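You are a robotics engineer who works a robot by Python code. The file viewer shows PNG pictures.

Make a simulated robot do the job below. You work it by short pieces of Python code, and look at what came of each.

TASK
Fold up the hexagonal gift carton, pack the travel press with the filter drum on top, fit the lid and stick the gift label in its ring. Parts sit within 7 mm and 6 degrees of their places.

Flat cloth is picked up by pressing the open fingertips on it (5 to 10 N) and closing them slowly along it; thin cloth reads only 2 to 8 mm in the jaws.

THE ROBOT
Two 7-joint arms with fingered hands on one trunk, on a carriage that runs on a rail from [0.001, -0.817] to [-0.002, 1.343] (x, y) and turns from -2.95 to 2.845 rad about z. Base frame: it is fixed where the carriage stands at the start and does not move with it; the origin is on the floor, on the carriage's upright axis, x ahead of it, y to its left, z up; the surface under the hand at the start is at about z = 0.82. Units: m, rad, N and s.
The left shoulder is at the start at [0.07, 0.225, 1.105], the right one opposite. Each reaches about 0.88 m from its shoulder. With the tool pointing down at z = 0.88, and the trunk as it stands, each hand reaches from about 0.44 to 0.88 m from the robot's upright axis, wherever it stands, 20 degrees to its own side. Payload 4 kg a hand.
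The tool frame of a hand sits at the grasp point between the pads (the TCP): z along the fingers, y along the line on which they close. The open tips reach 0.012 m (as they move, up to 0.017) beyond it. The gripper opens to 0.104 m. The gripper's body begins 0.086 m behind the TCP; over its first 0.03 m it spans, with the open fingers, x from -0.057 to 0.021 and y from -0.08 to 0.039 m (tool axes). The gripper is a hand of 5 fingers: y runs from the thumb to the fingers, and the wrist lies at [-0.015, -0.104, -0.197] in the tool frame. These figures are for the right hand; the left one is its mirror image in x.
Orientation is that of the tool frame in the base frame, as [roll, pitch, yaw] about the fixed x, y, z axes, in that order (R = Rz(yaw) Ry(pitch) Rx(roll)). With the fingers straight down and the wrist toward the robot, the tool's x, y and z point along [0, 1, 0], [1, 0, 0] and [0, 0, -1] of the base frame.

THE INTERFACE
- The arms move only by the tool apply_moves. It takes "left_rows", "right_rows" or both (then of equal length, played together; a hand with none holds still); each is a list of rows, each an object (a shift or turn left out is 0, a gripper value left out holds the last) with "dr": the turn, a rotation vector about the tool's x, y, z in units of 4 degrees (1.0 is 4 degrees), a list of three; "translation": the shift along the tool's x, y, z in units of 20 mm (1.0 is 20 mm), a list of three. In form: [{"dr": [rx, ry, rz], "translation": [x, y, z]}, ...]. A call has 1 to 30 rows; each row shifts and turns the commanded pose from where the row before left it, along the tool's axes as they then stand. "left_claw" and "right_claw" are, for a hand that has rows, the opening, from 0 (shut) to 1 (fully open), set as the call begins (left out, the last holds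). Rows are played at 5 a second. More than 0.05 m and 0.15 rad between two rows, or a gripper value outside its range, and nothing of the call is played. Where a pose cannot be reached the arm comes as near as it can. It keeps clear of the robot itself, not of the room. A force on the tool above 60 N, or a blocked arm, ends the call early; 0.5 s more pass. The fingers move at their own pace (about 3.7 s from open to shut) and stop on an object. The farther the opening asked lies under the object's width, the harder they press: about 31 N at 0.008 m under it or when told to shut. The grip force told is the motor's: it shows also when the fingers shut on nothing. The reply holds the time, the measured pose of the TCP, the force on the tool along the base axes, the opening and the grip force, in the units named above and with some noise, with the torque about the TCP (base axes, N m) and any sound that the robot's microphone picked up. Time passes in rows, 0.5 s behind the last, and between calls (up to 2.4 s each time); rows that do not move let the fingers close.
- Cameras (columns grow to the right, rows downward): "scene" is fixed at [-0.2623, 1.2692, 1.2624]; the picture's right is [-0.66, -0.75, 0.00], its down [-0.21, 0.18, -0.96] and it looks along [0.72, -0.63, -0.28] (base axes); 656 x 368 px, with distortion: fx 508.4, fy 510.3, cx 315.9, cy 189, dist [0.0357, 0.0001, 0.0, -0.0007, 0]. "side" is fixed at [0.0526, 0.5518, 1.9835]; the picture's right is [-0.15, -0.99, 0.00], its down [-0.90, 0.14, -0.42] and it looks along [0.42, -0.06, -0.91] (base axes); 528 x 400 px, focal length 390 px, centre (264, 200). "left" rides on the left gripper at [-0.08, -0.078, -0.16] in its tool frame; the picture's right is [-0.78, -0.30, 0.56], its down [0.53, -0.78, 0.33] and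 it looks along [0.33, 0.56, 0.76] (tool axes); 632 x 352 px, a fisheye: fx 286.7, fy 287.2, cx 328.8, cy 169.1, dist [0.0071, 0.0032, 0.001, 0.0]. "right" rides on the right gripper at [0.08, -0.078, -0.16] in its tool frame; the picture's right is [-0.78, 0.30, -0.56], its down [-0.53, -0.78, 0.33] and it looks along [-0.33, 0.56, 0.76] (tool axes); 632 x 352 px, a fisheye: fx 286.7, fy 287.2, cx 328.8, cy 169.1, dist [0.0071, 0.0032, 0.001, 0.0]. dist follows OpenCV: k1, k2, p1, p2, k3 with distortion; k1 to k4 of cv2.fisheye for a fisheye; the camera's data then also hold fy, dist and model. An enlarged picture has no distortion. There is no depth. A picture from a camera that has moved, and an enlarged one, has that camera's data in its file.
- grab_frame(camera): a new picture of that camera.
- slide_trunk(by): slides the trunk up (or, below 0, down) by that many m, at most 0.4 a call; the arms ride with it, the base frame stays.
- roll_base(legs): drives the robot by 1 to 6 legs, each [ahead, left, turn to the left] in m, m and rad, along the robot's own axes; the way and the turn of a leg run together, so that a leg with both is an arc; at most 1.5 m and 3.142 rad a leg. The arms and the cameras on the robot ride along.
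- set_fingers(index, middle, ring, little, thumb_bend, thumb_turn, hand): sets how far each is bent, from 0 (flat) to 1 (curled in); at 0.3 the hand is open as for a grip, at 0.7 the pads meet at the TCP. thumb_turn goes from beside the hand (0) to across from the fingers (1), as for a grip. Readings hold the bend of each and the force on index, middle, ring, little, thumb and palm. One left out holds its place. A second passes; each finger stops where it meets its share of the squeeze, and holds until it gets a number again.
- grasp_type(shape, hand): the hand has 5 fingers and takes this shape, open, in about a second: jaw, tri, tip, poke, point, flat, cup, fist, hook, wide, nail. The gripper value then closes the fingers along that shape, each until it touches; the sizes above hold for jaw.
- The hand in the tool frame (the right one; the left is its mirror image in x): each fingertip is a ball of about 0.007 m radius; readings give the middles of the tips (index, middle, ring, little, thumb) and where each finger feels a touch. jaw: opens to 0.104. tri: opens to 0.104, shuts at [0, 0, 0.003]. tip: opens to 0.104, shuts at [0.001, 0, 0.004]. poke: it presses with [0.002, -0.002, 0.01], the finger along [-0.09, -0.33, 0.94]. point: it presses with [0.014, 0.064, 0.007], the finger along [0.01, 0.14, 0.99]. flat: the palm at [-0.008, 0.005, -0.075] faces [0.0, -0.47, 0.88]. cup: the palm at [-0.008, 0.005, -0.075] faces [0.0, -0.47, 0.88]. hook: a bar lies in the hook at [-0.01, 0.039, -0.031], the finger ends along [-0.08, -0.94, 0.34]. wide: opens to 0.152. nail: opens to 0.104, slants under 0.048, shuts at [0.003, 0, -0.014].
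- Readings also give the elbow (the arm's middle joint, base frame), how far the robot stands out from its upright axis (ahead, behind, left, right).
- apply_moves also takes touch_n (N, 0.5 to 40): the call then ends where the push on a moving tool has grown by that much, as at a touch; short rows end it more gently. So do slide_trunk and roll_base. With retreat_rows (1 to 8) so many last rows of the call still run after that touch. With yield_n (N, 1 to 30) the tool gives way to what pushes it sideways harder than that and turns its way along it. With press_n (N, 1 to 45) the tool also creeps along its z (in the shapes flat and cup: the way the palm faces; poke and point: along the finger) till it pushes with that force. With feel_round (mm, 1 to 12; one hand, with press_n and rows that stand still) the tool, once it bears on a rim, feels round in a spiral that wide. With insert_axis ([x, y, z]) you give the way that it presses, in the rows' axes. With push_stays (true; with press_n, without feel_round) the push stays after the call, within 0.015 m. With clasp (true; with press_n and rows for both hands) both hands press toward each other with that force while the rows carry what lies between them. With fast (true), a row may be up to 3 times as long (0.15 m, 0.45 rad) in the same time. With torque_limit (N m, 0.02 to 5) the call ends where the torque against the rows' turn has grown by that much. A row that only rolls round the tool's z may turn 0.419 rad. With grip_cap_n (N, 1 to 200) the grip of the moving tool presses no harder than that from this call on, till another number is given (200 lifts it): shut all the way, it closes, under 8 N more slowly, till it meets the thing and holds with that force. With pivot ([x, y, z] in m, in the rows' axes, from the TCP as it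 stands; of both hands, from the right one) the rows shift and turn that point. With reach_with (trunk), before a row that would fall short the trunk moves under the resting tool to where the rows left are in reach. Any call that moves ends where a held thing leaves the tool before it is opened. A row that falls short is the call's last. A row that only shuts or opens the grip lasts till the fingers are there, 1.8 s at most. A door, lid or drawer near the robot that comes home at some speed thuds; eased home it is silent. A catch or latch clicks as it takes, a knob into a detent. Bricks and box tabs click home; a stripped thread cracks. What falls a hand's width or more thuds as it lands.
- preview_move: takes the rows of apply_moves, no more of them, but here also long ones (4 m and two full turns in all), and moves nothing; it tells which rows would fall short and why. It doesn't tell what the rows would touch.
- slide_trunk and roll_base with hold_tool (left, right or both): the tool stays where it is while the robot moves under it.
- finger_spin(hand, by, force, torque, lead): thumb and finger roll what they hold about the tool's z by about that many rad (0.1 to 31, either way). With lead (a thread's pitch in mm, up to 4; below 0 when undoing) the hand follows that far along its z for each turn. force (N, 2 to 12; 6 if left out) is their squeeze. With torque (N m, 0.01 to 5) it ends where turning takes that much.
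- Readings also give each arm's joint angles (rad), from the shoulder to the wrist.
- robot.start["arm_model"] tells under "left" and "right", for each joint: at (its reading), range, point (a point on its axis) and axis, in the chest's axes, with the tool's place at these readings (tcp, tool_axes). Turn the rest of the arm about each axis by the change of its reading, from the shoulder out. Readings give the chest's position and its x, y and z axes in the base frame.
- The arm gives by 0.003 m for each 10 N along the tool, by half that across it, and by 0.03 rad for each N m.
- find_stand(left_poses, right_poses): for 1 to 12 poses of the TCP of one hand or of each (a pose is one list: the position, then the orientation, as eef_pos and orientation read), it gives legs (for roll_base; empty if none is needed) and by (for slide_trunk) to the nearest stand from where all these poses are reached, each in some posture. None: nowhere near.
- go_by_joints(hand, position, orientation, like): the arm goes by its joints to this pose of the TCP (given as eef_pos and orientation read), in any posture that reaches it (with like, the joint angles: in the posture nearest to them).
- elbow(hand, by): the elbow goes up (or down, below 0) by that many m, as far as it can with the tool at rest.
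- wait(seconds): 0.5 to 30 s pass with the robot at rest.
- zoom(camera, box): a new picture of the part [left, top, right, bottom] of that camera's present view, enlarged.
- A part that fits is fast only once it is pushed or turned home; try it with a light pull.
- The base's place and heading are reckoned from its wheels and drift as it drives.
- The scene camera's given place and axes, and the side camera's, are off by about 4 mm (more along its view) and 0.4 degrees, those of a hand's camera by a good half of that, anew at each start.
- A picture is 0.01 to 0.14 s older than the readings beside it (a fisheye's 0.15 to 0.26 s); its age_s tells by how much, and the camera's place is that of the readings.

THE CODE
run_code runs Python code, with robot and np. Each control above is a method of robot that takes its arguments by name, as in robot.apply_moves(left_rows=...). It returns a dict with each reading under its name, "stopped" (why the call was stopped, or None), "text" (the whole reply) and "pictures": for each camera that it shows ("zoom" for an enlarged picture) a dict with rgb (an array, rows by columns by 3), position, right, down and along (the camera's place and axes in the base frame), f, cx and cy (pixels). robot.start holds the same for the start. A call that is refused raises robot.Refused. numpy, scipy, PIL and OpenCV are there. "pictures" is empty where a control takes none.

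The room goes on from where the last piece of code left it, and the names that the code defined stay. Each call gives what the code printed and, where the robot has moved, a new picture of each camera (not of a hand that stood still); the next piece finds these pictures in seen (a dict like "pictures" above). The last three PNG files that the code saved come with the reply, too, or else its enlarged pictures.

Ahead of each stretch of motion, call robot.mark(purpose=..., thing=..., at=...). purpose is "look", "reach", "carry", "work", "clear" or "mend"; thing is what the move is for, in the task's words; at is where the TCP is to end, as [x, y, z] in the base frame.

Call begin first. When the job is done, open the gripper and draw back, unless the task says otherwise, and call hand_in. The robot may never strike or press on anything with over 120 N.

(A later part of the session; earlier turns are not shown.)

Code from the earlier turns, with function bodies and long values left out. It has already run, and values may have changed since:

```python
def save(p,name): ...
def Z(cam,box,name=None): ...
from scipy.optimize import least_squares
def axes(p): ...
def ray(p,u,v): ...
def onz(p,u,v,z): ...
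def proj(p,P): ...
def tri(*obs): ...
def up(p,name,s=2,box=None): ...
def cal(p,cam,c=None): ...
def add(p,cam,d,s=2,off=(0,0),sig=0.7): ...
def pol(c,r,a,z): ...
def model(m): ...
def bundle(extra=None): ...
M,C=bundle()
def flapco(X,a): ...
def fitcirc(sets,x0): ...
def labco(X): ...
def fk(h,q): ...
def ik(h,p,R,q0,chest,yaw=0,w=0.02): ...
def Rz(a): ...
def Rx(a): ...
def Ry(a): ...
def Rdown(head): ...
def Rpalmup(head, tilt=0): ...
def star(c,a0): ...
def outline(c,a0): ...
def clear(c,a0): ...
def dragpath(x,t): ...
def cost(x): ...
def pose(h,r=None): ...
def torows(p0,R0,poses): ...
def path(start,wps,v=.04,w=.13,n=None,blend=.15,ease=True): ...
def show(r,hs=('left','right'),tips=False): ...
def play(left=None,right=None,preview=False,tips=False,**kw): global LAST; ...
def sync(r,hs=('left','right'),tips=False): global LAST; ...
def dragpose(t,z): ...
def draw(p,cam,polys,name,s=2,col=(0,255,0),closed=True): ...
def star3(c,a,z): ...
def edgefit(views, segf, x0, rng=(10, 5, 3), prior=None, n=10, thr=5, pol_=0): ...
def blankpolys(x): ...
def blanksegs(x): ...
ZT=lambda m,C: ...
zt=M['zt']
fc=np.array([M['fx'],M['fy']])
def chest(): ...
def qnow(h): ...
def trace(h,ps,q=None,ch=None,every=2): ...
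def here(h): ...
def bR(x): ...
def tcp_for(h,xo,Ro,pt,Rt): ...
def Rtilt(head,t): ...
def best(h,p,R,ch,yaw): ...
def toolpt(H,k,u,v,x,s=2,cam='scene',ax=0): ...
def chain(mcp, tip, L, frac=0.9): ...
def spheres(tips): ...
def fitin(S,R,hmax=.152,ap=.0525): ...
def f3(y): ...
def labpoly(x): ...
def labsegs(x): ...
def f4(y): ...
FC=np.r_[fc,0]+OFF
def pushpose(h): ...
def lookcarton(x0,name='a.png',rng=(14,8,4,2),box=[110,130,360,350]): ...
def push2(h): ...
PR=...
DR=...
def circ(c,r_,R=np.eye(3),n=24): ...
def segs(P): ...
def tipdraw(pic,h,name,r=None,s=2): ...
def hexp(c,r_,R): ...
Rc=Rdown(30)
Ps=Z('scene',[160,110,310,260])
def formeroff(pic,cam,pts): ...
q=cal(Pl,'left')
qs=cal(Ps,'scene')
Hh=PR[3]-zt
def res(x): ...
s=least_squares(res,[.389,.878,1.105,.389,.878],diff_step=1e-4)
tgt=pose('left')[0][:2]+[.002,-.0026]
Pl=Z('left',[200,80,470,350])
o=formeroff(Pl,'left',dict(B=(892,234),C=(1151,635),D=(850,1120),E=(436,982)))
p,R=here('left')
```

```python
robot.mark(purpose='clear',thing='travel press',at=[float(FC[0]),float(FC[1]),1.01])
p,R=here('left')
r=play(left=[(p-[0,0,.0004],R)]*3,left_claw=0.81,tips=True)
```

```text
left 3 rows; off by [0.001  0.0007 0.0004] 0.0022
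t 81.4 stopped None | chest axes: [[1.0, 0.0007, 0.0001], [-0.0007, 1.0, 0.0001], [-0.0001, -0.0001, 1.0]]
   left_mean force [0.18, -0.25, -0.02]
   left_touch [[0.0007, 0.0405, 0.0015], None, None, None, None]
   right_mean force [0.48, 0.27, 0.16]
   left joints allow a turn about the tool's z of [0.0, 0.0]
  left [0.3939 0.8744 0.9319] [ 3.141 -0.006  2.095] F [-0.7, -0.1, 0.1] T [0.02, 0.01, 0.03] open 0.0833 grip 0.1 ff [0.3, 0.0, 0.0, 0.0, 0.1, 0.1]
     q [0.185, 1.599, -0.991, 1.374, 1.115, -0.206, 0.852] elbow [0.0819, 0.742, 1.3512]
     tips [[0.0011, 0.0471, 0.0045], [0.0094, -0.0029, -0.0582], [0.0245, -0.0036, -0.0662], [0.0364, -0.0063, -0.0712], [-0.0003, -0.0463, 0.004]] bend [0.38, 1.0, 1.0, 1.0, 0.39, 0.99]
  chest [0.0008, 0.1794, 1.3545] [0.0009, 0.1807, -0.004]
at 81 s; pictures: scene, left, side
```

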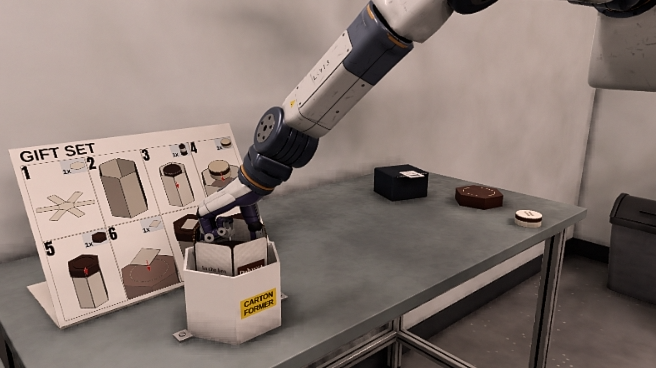

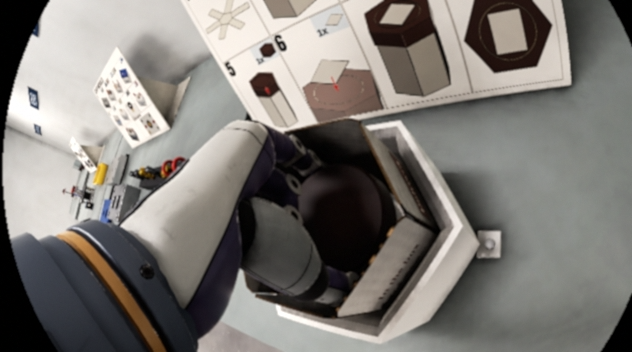

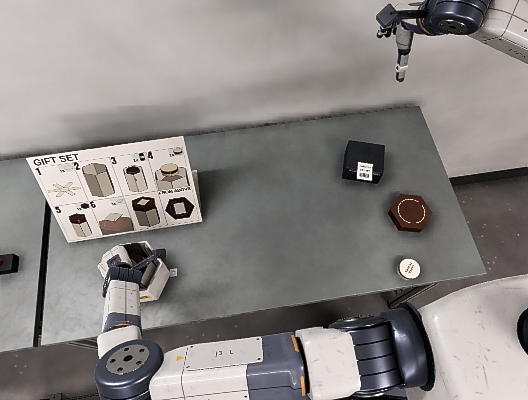

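```python
p,R=here('left')
pp=[(p+[0,0,z_],R) for z_ in (0,.002,.008,.02,.038,.058,.072)]
r=play(left=pp,left_claw=0.845,tips=True)
Pl=Z('left',[260,120,480,340]); up(Pl,'a.png')
DD=np.r_[DR[:2],DR[3]]+[0,.001,0]; Rk=Rdown(-60)
pp=path(here('left'),[([.42,.76,1.02],Rdown(20)),([.45,.5,.99],Rdown(-10)),([.38,.22,.93],Rdown(-45)),(DD+[0,0,.035],Rk)],v=.042)
trace('left',pp,every=3); play(left=pp,preview=True);
```

```text
left 7 rows; off by [-0.0002  0.0007  0.0005] 0.0
t 83.5 stopped None | chest axes: [[1.0, 0.0007, 0.0], [-0.0007, 1.0, 0.0002], [0.0, -0.0002, 1.0]]
   left joints allow a turn about the tool's z of [0.0, 0.0]
  left [0.3937 0.8751 1.0044] [ 3.141 -0.006  2.095] F [0.5, -1.2, 0.2] T [-0.03, 0.01, 0.06] open 0.0906 grip 0.0 ff [0.1, 0.0, 0.0, 0.0, 0.0, 0.0]
     q [0.178, 1.78, -0.955, 1.506, 1.339, -0.239, 0.721] elbow [0.0715, 0.7389, 1.411]
     tips [[0.0004, 0.0509, 0.0039], [0.0088, -0.0041, -0.0472], [0.0243, -0.0068, -0.055], [0.0371, -0.0077, -0.0622], [-0.0006, -0.0514, 0.0038]] bend [0.35, 0.93, 0.95, 0.96, 0.35, 0.98]
  chest [0.0008, 0.1791, 1.3544] [0.0009, 0.1807, -0.004]
0 tcp [0.398 0.857 1.007] q [ 0.2   1.79 -0.97  1.56  1.25 -0.25  0.8 ] err 0.0 elb [0.07 0.74 1.41] wr [0.33 0.84 1.16] cam [0.37 0.75 1.17]
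3 tcp [0.421 0.738 1.014] q [ 0.34  1.77 -0.98  1.86  0.87 -0.41  1.05] err 0.0 elb [0.06 0.74 1.41] wr [0.35 0.73 1.17] cam [0.37 0.64 1.17]
6 tcp [0.436 0.618 1.004] q [ 0.38  1.63 -0.93  2.06  0.71 -0.59  1.02] err 0.0 elb [0.08 0.74 1.36] wr [0.36 0.63 1.16] cam [0.36 0.53 1.16]
9 tcp [0.442 0.498 0.987] q [ 0.43  1.38 -0.93  2.17  0.62 -0.79  0.88] err 0.0 elb [0.12 0.73 1.29] wr [0.37 0.53 1.14] cam [0.35 0.43 1.15]
12 tcp [0.42  0.381 0.964] q [ 0.46  1.11 -1.03  2.23  0.5  -0.94  0.76] err 0.0 elb [0.15 0.7  1.21] wr [0.36 0.42 1.12] cam [0.32 0.34 1.12]
15 tcp [0.389 0.265 0.939] q [ 0.5   0.82 -1.17  2.2   0.4  -1.05  0.63] err 0.0 elb [0.2  0.64 1.14] wr [0.34 0.32 1.09] cam [0.28 0.25 1.1 ]
18 tcp [0.341 0.16  0.907] q [ 0.49  0.54 -1.33  2.1   0.28 -1.1   0.55] err 0.0 elb [0.22 0.56 1.09] wr [0.31 0.22 1.06] cam [0.23 0.17 1.07]
21 tcp [0.29  0.081 0.878] q [ 0.45  0.34 -1.44  1.96  0.2  -1.09  0.5 ] err 0.0 elb [0.22 0.5  1.06] wr [0.27 0.15 1.03] cam [0.18 0.11 1.04]
every row is in reach
left fingertips at the last pose, as now bent (base frame): [[0.315, 0.036, 0.873], [0.295, 0.088, 0.924], [0.307, 0.099, 0.932], [0.317, 0.106, 0.939], [0.264, 0.125, 0.874]]
at 83 s; pictures: scene, left, side, a.png
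```

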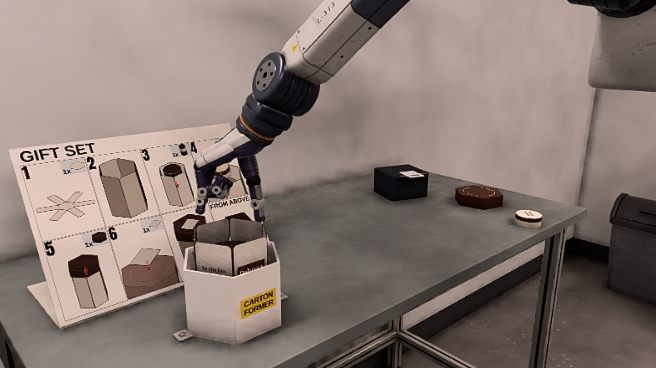

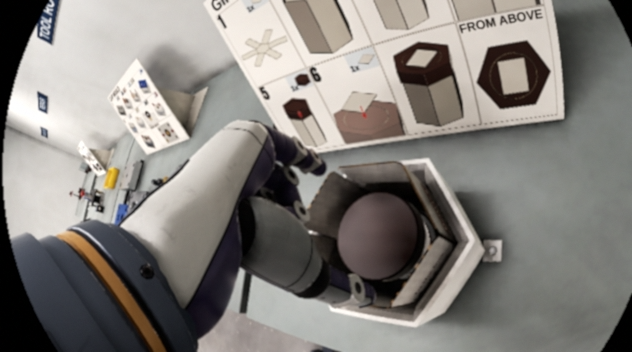

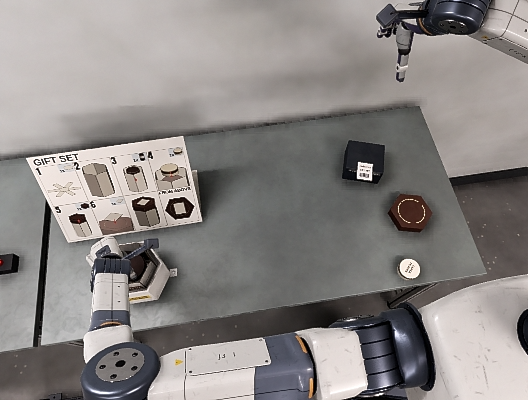

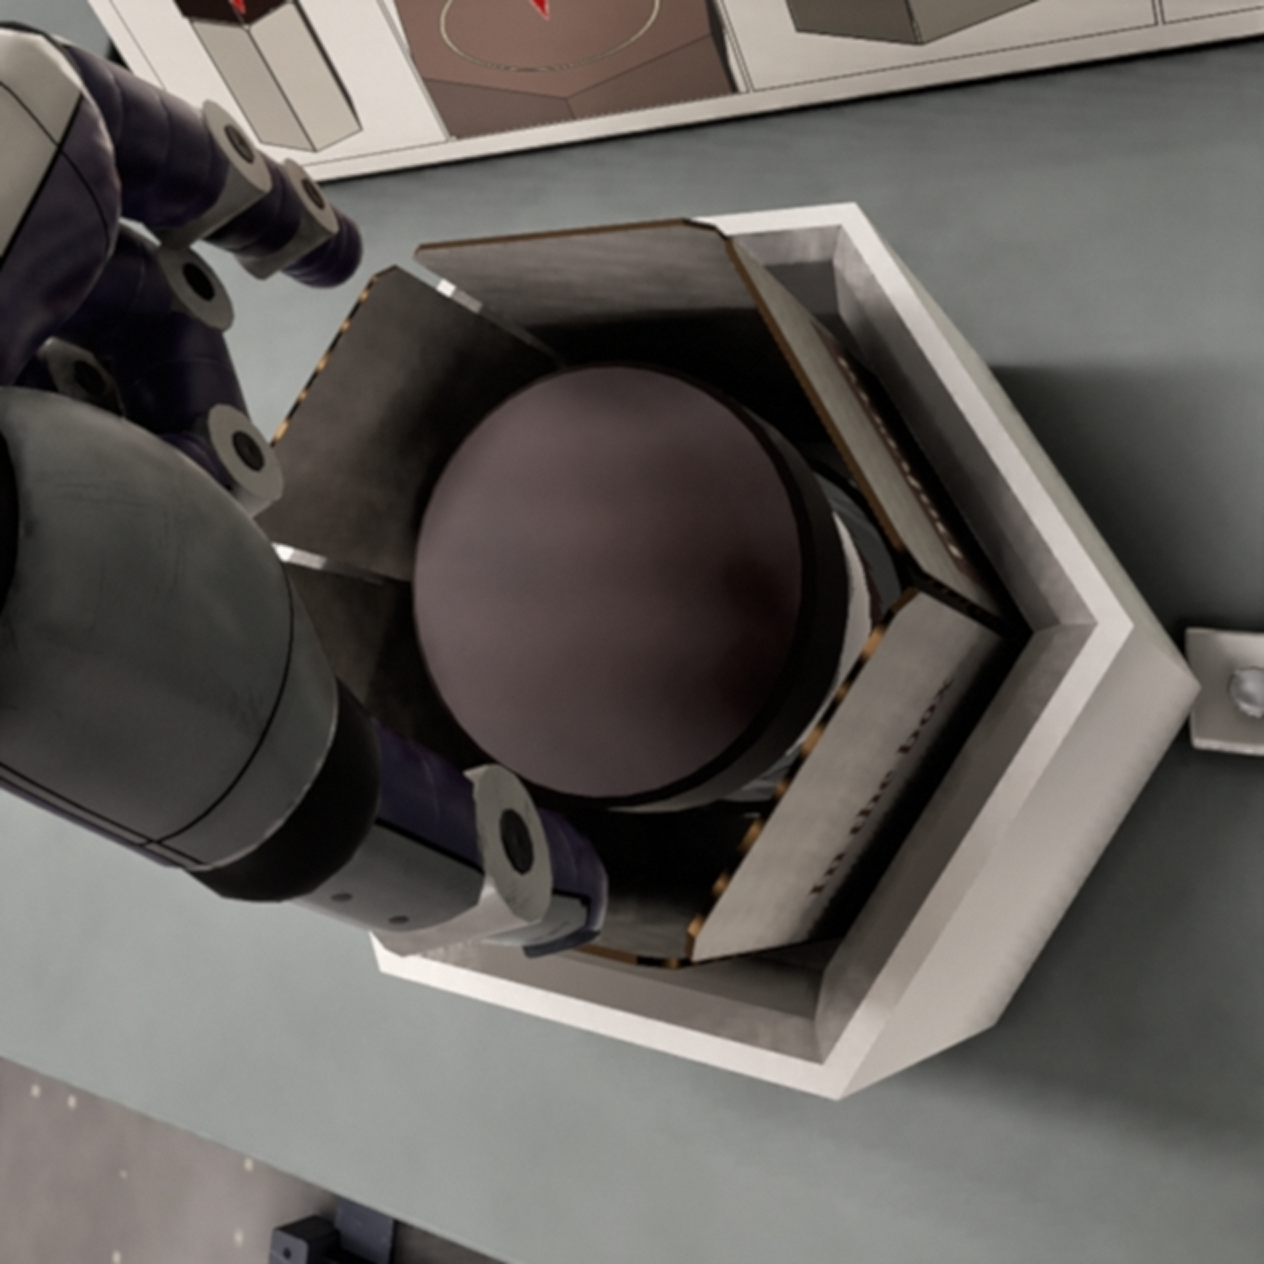

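```python
o=formeroff(Pl,'left',dict(B=(856,202),C=(1132,625),D=(837,1100),E=(382,971)))
def circon(q,pts,z,x0):
    s=least_squares(lambda x:[(np.linalg.norm(onz(q,u/2,v/2,z)[:2]-x[:2])-x[2])*1e3 for u,v in pts],x0); return s.x,np.abs(s.fun).max()
x,e=circon(cal(Pl,'left'),[(612,367),(416,590),(802,570),(600,797),(750,725),(470,436)],zt+.1195+o[2],[*fc,.04]); print('press off',x[:2]-o[:2]-fc,x[2],e)
robot.mark(purpose='reach',thing='filter drum',at=[float(DD[0]),float(DD[1]),.8365])
r=play(left=pp,left_claw=0.78,tips=True)
Ql=Z('left',[290,160,440,310]); draw(Ql,'left',[circ(DD,DR[2],n=48)],'a.png')
x=edgefit([cal(Ql,'left')],lambda x:segs(circ([x[0],x[1],DR[3]],DR[2],n=48)),DD[:2],rng=(20,8,3),n=2); print(x,x-DD[:2]); DDl=x
Cd=Z('side',[88,234,176,300]); draw(Cd,'side',[circ([*fc,zt+.1172],.04,n=48)],'b.png')
```

```text
former off [-0.0007 -0.0021  0.0008] 0.78
press off [0.002  0.0006] 0.038063695905112785 0.10172997685690965
left 22 rows; off by [-0.001  -0.0011 -0.0012] 0.0072
t 88.3 stopped None | chest axes: [[1.0, 0.0008, -0.0002], [-0.0008, 1.0, -0.0001], [0.0002, 0.0001, 1.0]]
   left joints allow a turn about the tool's z of [2.967, -1.396]
  left [0.289  0.0802 0.8768] [-3.138 -0.003  0.529] F [0.8, 0.0, 0.4] T [-0.03, -0.03, 0.02] open 0.0829 grip 0.1 ff [0.0, 0.0, 0.1, 0.0, 0.0, 0.1]
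     q [0.426, 0.325, -1.428, 1.953, 0.183, -1.101, 0.483] elbow [0.2059, 0.4917, 1.0571]
     tips [[0.0005, 0.0469, 0.0039], [0.0088, -0.0041, -0.0472], [0.0243, -0.0068, -0.055], [0.0363, -0.008, -0.062], [0.0002, -0.0484, 0.0026]] bend [0.38, 0.93, 0.95, 0.96, 0.38, 0.99]
  chest [0.0011, 0.1796, 1.3548] [0.0009, 0.1808, -0.004]
fit pts [96] median res 0.58
[0.2933 0.0834] [0.0034 0.0021]
at 88 s; pictures: scene, left, side, a.png, b.png
```

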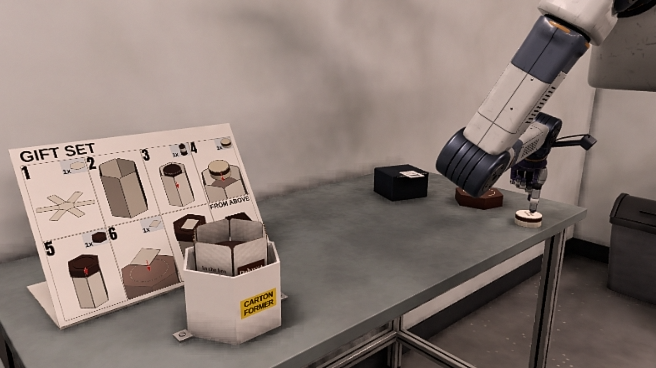

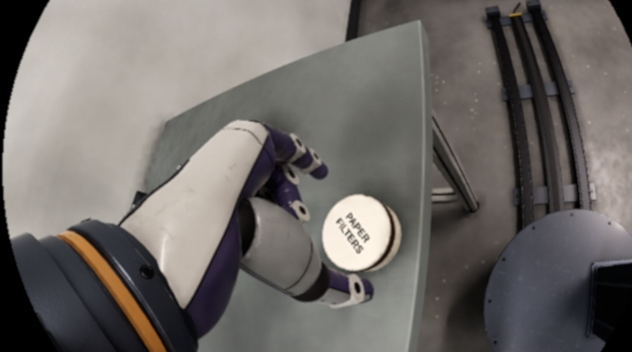

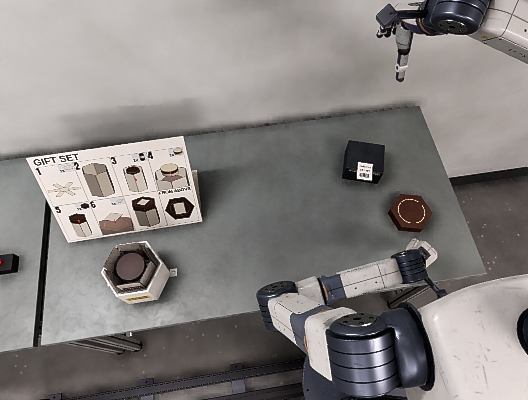

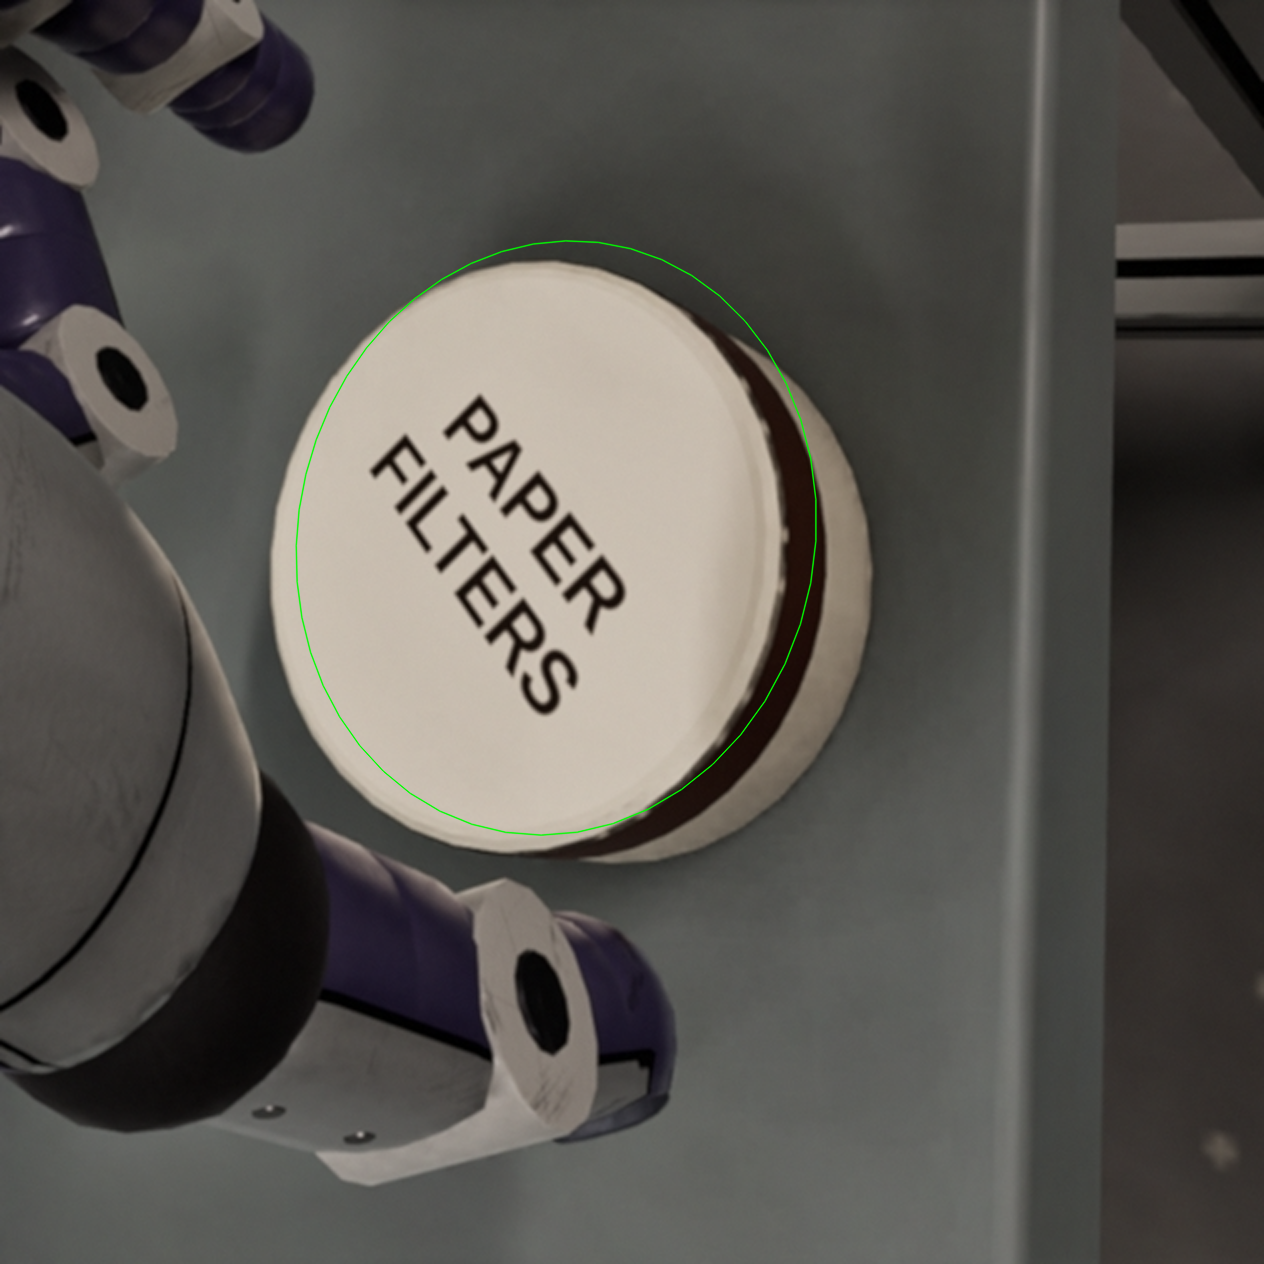

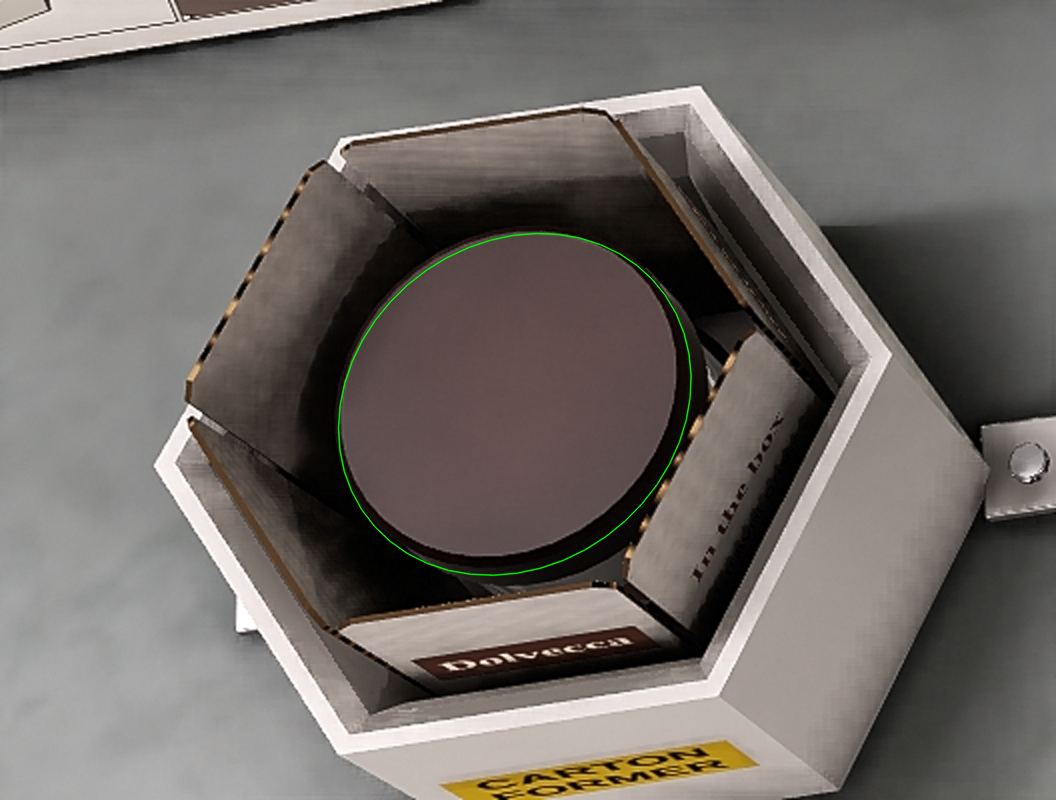

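```python
pg=np.r_[DDl,.8375]+Rk@[0,.001,0]
r=play(left=path(here('left'),[(pg+[0,0,.004],Rk)],v=.012),left_claw=0.7)
r=play(left=path(here('left'),[(pg,Rk)],n=2,ease=False)+[(pg,Rk)]*3,left_claw=0.4,grip_cap_n=10,tips=True)
Z('left',[280,140,440,310],'a.png')
```

```text
left 5 rows; off by [-0.0007  0.0005  0.0015] 0.0054
t 89.7 stopped None | chest axes: [[1.0, 0.0007, 0.0], [-0.0007, 1.0, 0.0001], [0.0, -0.0001, 1.0]]
   left joints allow a turn about the tool's z of [2.793, -1.396]
  left [0.2931 0.083  0.843 ] [3.137 0.001 0.521] F [-0.3, 0.6, 0.4] T [-0.02, -0.02, 0.02] open 0.077 grip 0.0 ff [0.1, 0.0, 0.0, 0.0, 0.0, 0.0]
     q [0.403, 0.335, -1.433, 1.852, 0.173, -0.976, 0.463] elbow [0.2002, 0.4963, 1.0577]
  chest [0.0009, 0.1794, 1.3548] [0.0009, 0.1807, -0.004]
left 5 rows; off by [ 0.0017  0.0003 -0.0012] 0.0033
t 91.2 stopped None | chest axes: [[1.0, 0.0007, -0.0001], [-0.0007, 1.0, 0.0001], [0.0001, -0.0001, 1.0]]
   left_mean force [0.02, 0.01, 0.19]
   left_touch [[-0.0001, 0.0277, 0.0042], None, None, None, [-0.0016, -0.0317, 0.0026]]
   right_mean force [-0.07, -0.14, 0.01]
   left joints allow a turn about the tool's z of [2.793, -1.396]
  left [0.2955 0.0828 0.8363] [ 3.141 -0.002  0.521] F [0.7, -0.3, 0.6] T [0.01, 0.01, 0.0] open 0.0521 grip 10.6 ff [9.8, 0.0, 0.1, 0.0, 9.3, 0.0]
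     q [0.403, 0.332, -1.435, 1.836, 0.173, -0.97, 0.459] elbow [0.201, 0.4936, 1.0566]
     tips [[0.0006, 0.0315, 0.0044], [0.0093, -0.003, -0.0548], [0.0247, -0.0087, -0.0617], [0.036, -0.0074, -0.0685], [0.0005, -0.0357, 0.0019]] bend [0.5, 0.98, 1.0, 1.0, 0.5, 1.0]
  chest [0.001, 0.1793, 1.3548] [0.0009, 0.1807, -0.004]
at 91 s; pictures: scene, left, side, a.png
```

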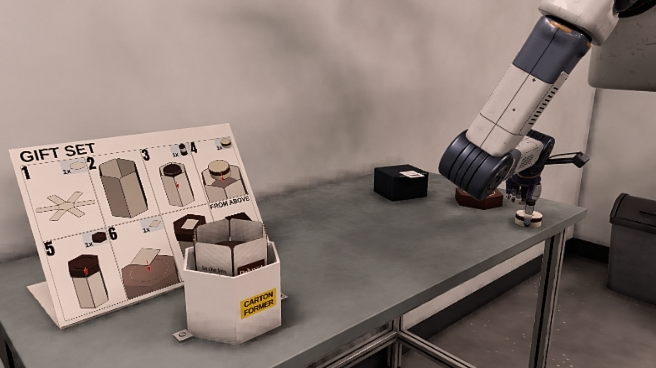

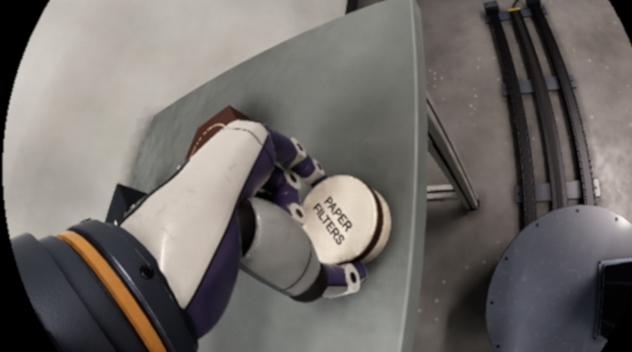

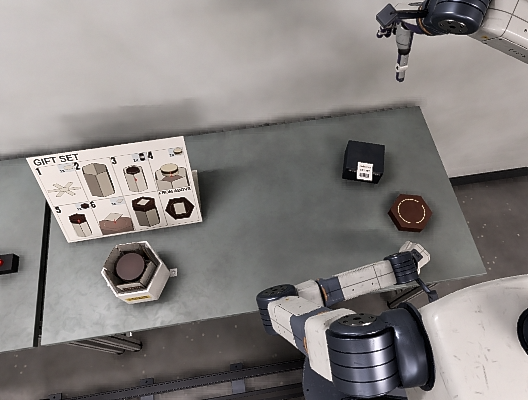

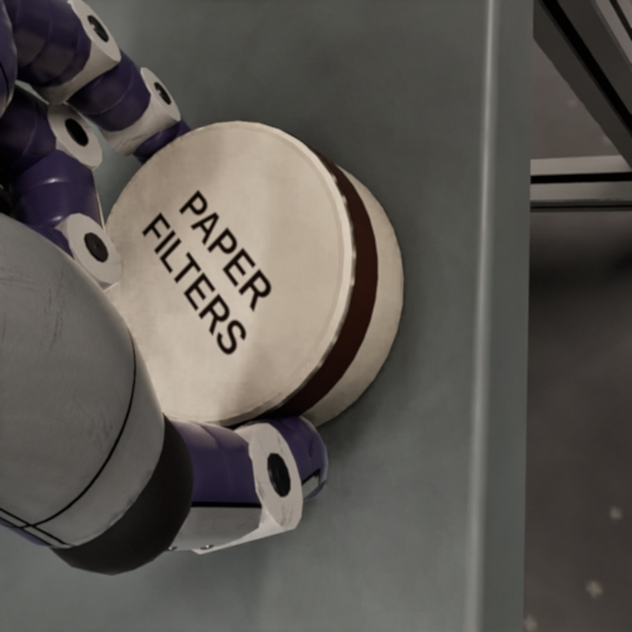

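```python
robot.mark(purpose='carry',thing='filter drum onto the travel press',at=[float(FC[0]),float(FC[1]),0.956])
p,R=here('left'); dco=np.array([-.001,-.002,0]); tg=np.array([.3925,.874,0])-Rc@dco
pp=[(p+[0,0,.004],R),(p+[0,0,.016],R)]+path((p+[0,0,.016],R),[(p+[.01,.015,.05],Rk),([.39,.24,.95],Rdown(-45)),([.45,.5,1.01],Rdown(-10)),([.41,.77,1.025],Rdown(22)),(tg+[0,0,1.008],Rc)],v=.036)
r=play(left=pp,tips=True)
Ps=Z('scene',[170,170,300,270]); Pl=Z('left',[270,130,480,340]); up(Ps,'a.png'); up(Pl,'b.png')
```

```text
left 28 rows; off by [ 0.0005  0.0002 -0.0007] 0.0052
t 97.3 stopped None | chest axes: [[1.0, 0.0007, 0.0], [-0.0007, 1.0, 0.0], [0.0, 0.0, 1.0]]
   left_touch [[-0.0003, 0.0286, 0.0043], None, None, None, [-0.0014, -0.0309, 0.0025]]
   left joints allow a turn about the tool's z of [0.0, 0.0]
  left [0.3942 0.8761 1.0073] [ 3.139 -0.001  2.09 ] F [0.2, 0.5, -0.3] T [0.0, 0.0, -0.02] open 0.0523 grip 10.6 ff [9.9, 0.0, 0.0, 0.1, 9.5, 0.0]
     q [0.19, 1.782, -0.96, 1.499, 1.403, -0.241, 0.654] elbow [0.0707, 0.74, 1.4104]
     tips [[0.0006, 0.0315, 0.0044], [0.0095, -0.0023, -0.0581], [0.0251, -0.0042, -0.0657], [0.0369, -0.0045, -0.0711], [0.0005, -0.0357, 0.0019]] bend [0.5, 1.0, 1.0, 1.0, 0.5, 1.0]
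  chest [0.0001, 0.1789, 1.3549] [0.0009, 0.1807, -0.004]
at 97 s; pictures: scene, left, side, a.png, b.png
```

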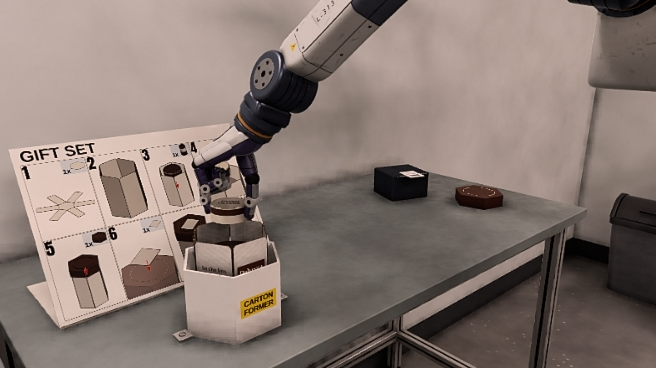

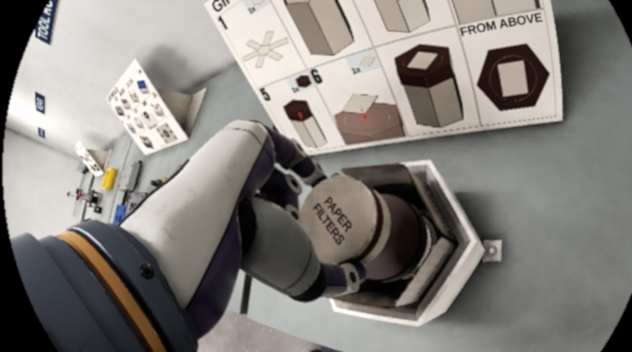

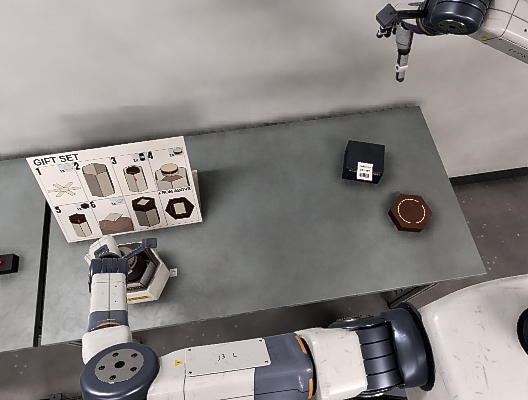

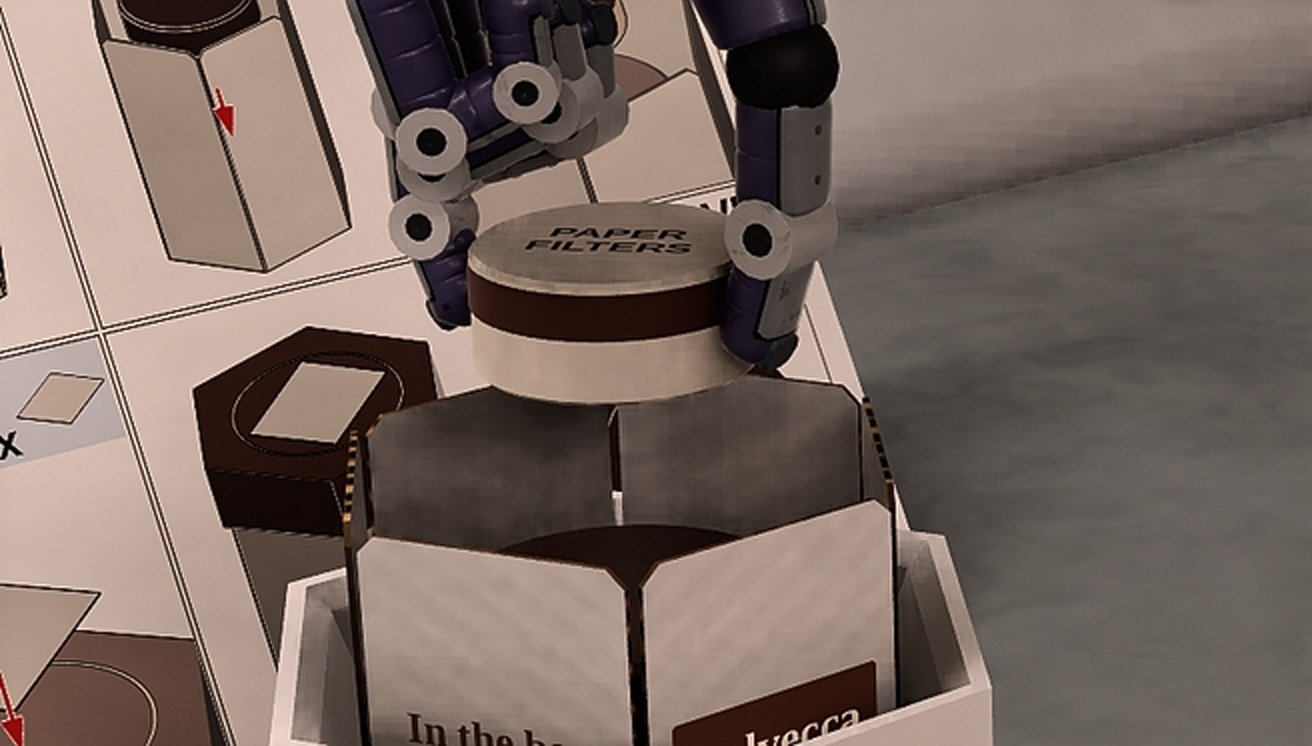

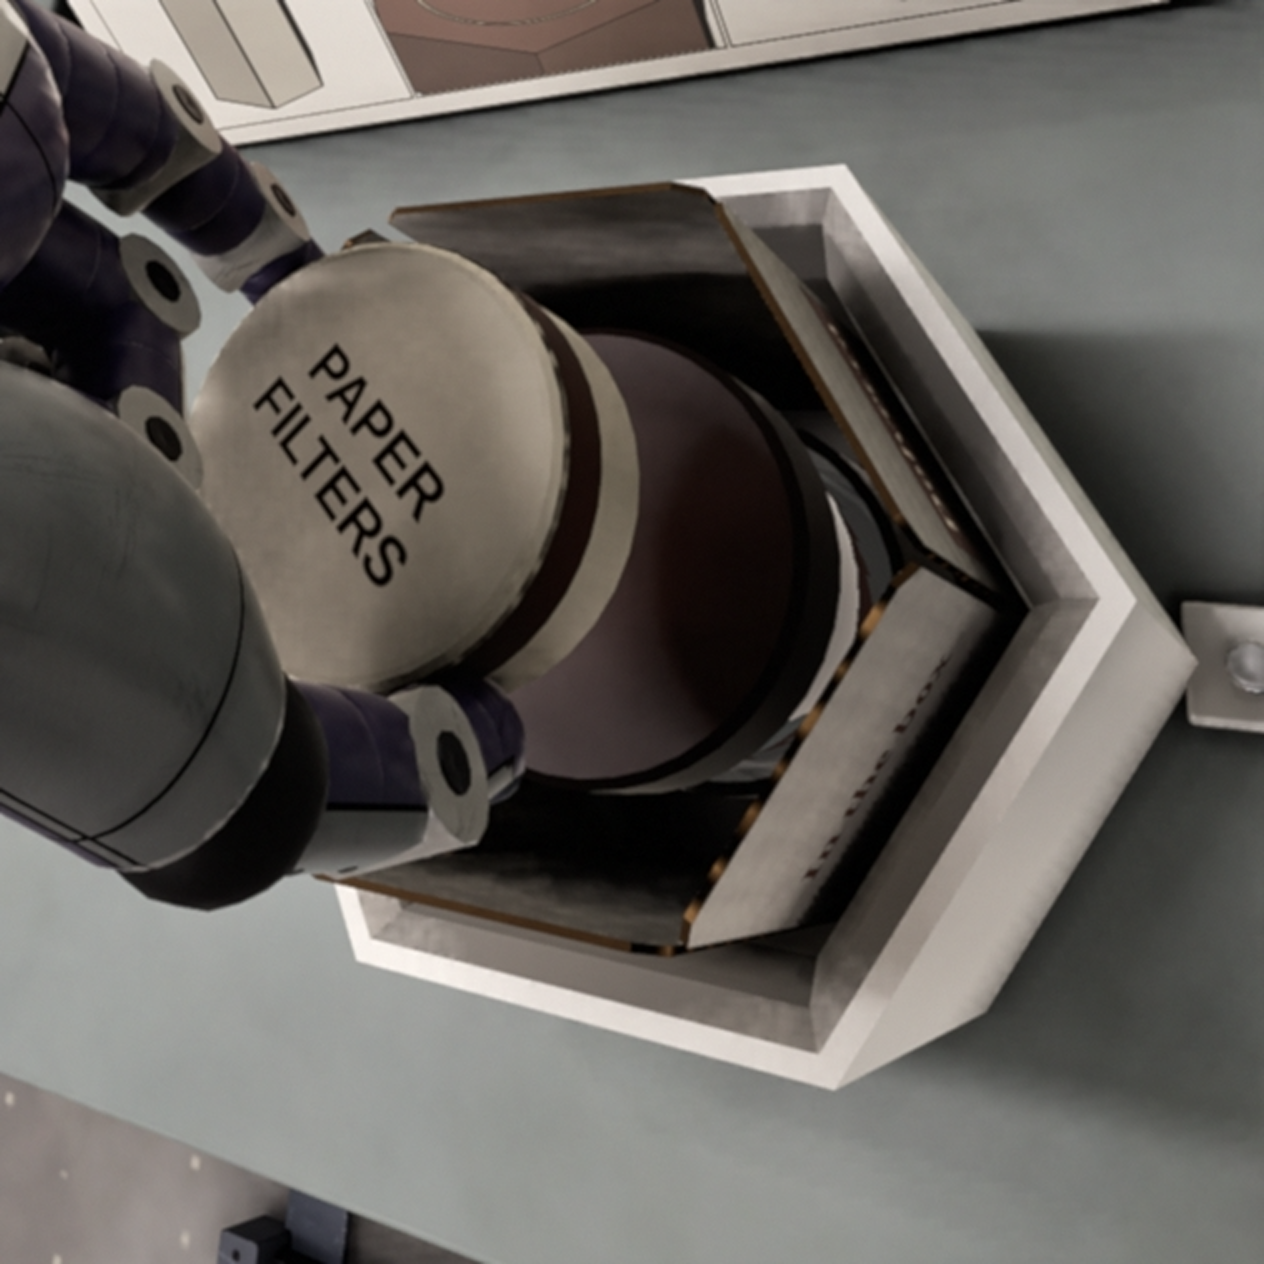

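```python
o=formeroff(Pl,'left',dict(B=(845,164),C=(1136,600),D=(835,1090),E=(358,960)))
q=cal(Pl,'left'); q['position']=q['position']-o; qs=cal(Ps,'scene')
def res(x):
    r_=[]
    for cam,pts,c in [(q,[(390,243),(569,450),(520,605),(225,345),(340,686)],x[:3]),(q,[(639,485),(570,650)],x[:3]-[0,0,.023]),(qs,[(468,256),(610,296)],x[:3]),(qs,[(473,360),(610,404)],x[:3]-[0,0,.023])]:
        P=proj(cam,circ(c,.0303,n=1440))
        for uv in pts: r_.append(np.linalg.norm(P-np.array(uv)/2,axis=1).min())
    return r_
s=least_squares(res,[.393,.877,1.014],diff_step=1e-4); d=s.x[:2]-fc; print(s.x,s.fun.round(1),'off',d)
assert np.linalg.norm(d)<.008
p,R=here('left'); tgt=p[:2]-d+[.0007,.0002]
r=play(left=path((p,R),[(np.r_[tgt,.966],Rc)],v=.014))
r=play(left=path(here('left'),[(np.r_[tgt,.961],Rc),(np.r_[tgt,.949],Rc)],n=7,ease=False,blend=0),touch_n=3,tips=True)
print(tgt)
```

```text
former off [0.0014 0.0004 0.0004] 0.54
[0.3941 0.8725 1.0148] [2.6 0.1 2.8 0.6 2.9 1.8 0.5 0.1 0.9 0.6 0.6] off [ 0.0029 -0.0027]
left 5 rows; off by [-0.001  -0.0006  0.0002] 0.0072
t 98.7 stopped None | chest axes: [[1.0, 0.0007, 0.0], [-0.0007, 1.0, 0.0], [0.0, 0.0, 1.0]]
   left_touch [[0.0, 0.0284, 0.004], None, None, None, [-0.0011, -0.0313, 0.0023]]
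   left joints allow a turn about the tool's z of [0.0, 0.0]
  left [0.391  0.8784 0.9662] [-3.135 -0.001  2.097] F [-0.2, -0.7, -0.6] T [0.0, 0.03, 0.03] open 0.0523 grip 9.8 ff [9.9, 0.0, 0.0, 0.0, 9.5, 0.0]
     q [0.18, 1.686, -0.976, 1.426, 1.306, -0.218, 0.71] elbow [0.0791, 0.7418, 1.3784]
  chest [0.0001, 0.179, 1.3549] [0.0009, 0.1807, -0.004]
left 7 rows; off by [0.0009 0.0001 0.0061] 0.0046
t 100.5 stopped stopped in row 7 (left hand): the force on the tool changed by as much as was asked; the commanded pose now lies on the row's line, as far along as the tool got | stopped in row 7 (left hand): the force on the tool changed by as much as was asked; the commanded pose now lies on the row's line, as far along as the tool got
   left_touch [[0.0, 0.0283, 0.0037], None, None, None, [-0.0017, -0.0306, 0.0034]]
   left joints allow a turn about the tool's z of [0.0, 0.0]
   stopped in row 7 (left hand) the force on the tool changed by as much as was asked; the commanded pose now lies on the row's line, as far along as the tool got
  left [0.3929 0.8791 0.9551] [ 3.139 -0.001  2.098] F [0.1, 0.4, 1.5] T [-0.01, 0.02, 0.0] open 0.0524 grip 10.2 ff [10.0, 0.0, 0.1, 0.0, 9.5, 0.0]
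     q [0.183, 1.656, -0.984, 1.407, 1.225, -0.208, 0.773] elbow [0.0807, 0.7462, 1.371]
     tips [[0.0006, 0.0315, 0.0044], [0.0095, -0.0023, -0.0581], [0.0251, -0.0042, -0.0657], [0.0369, -0.0045, -0.0711], [0.0005, -0.0357, 0.0019]] bend [0.5, 1.0, 1.0, 1.0, 0.5, 1.0]
  chest [-0.0, 0.1788, 1.3549] [0.0009, 0.1808, -0.004]
[0.392 0.879]
at 100 s; pictures: scene, left, side
```

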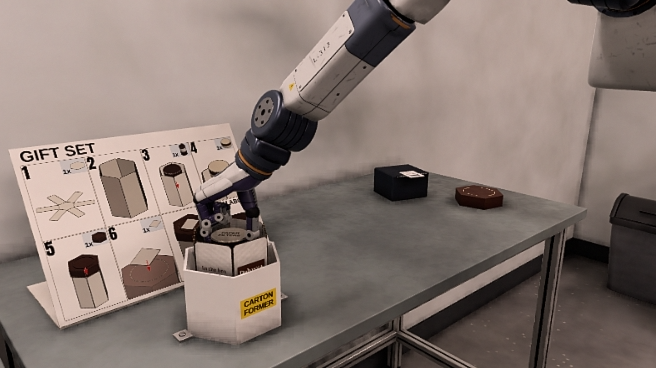

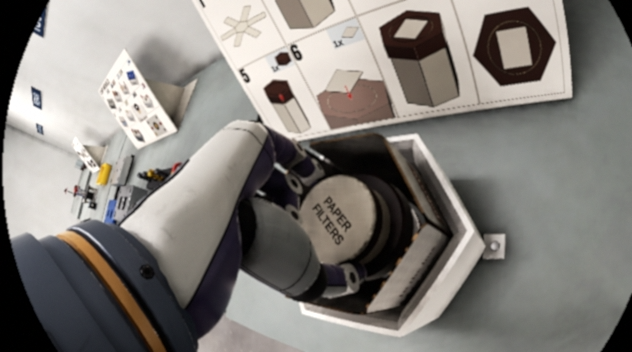

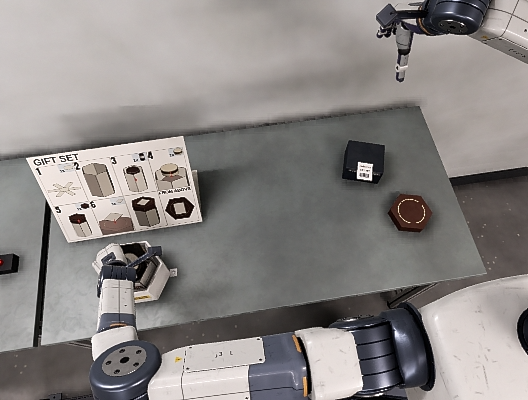

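```python
Ps=Z('scene',[177,205,287,280]); Pl=Z('left',[270,120,490,345])
W=model(M); FT=np.array([W['F'+k] for k in 'ABCDEF'])
def regformer(pic,cam,idx=(1,2,3)):
    q=cal(pic,cam); x=edgefit([q],lambda x:[segs(FT+x)[i] for i in idx],[.001,0,0],rng=(8,4,2),prior=[.01,.01,.0005],n=20,thr=3); print('former off',x); return x
o=regformer(Pl,'left')
draw(Ps,'scene',[circ([*fc,zt+.119+.023],.0303,n=48)],'a.png'); draw(Pl,'left',[FT+o,circ(np.r_[fc,zt+.119+.023]+o,.0303,n=48),circ(np.r_[fc,zt+.117]+o,.04,n=48)],'b.png')
```

```text
fit pts [53] median res 0.1
former off [ 0.0004 -0.0013 -0.0007]
at 100 s; pictures: a.png, b.png
```

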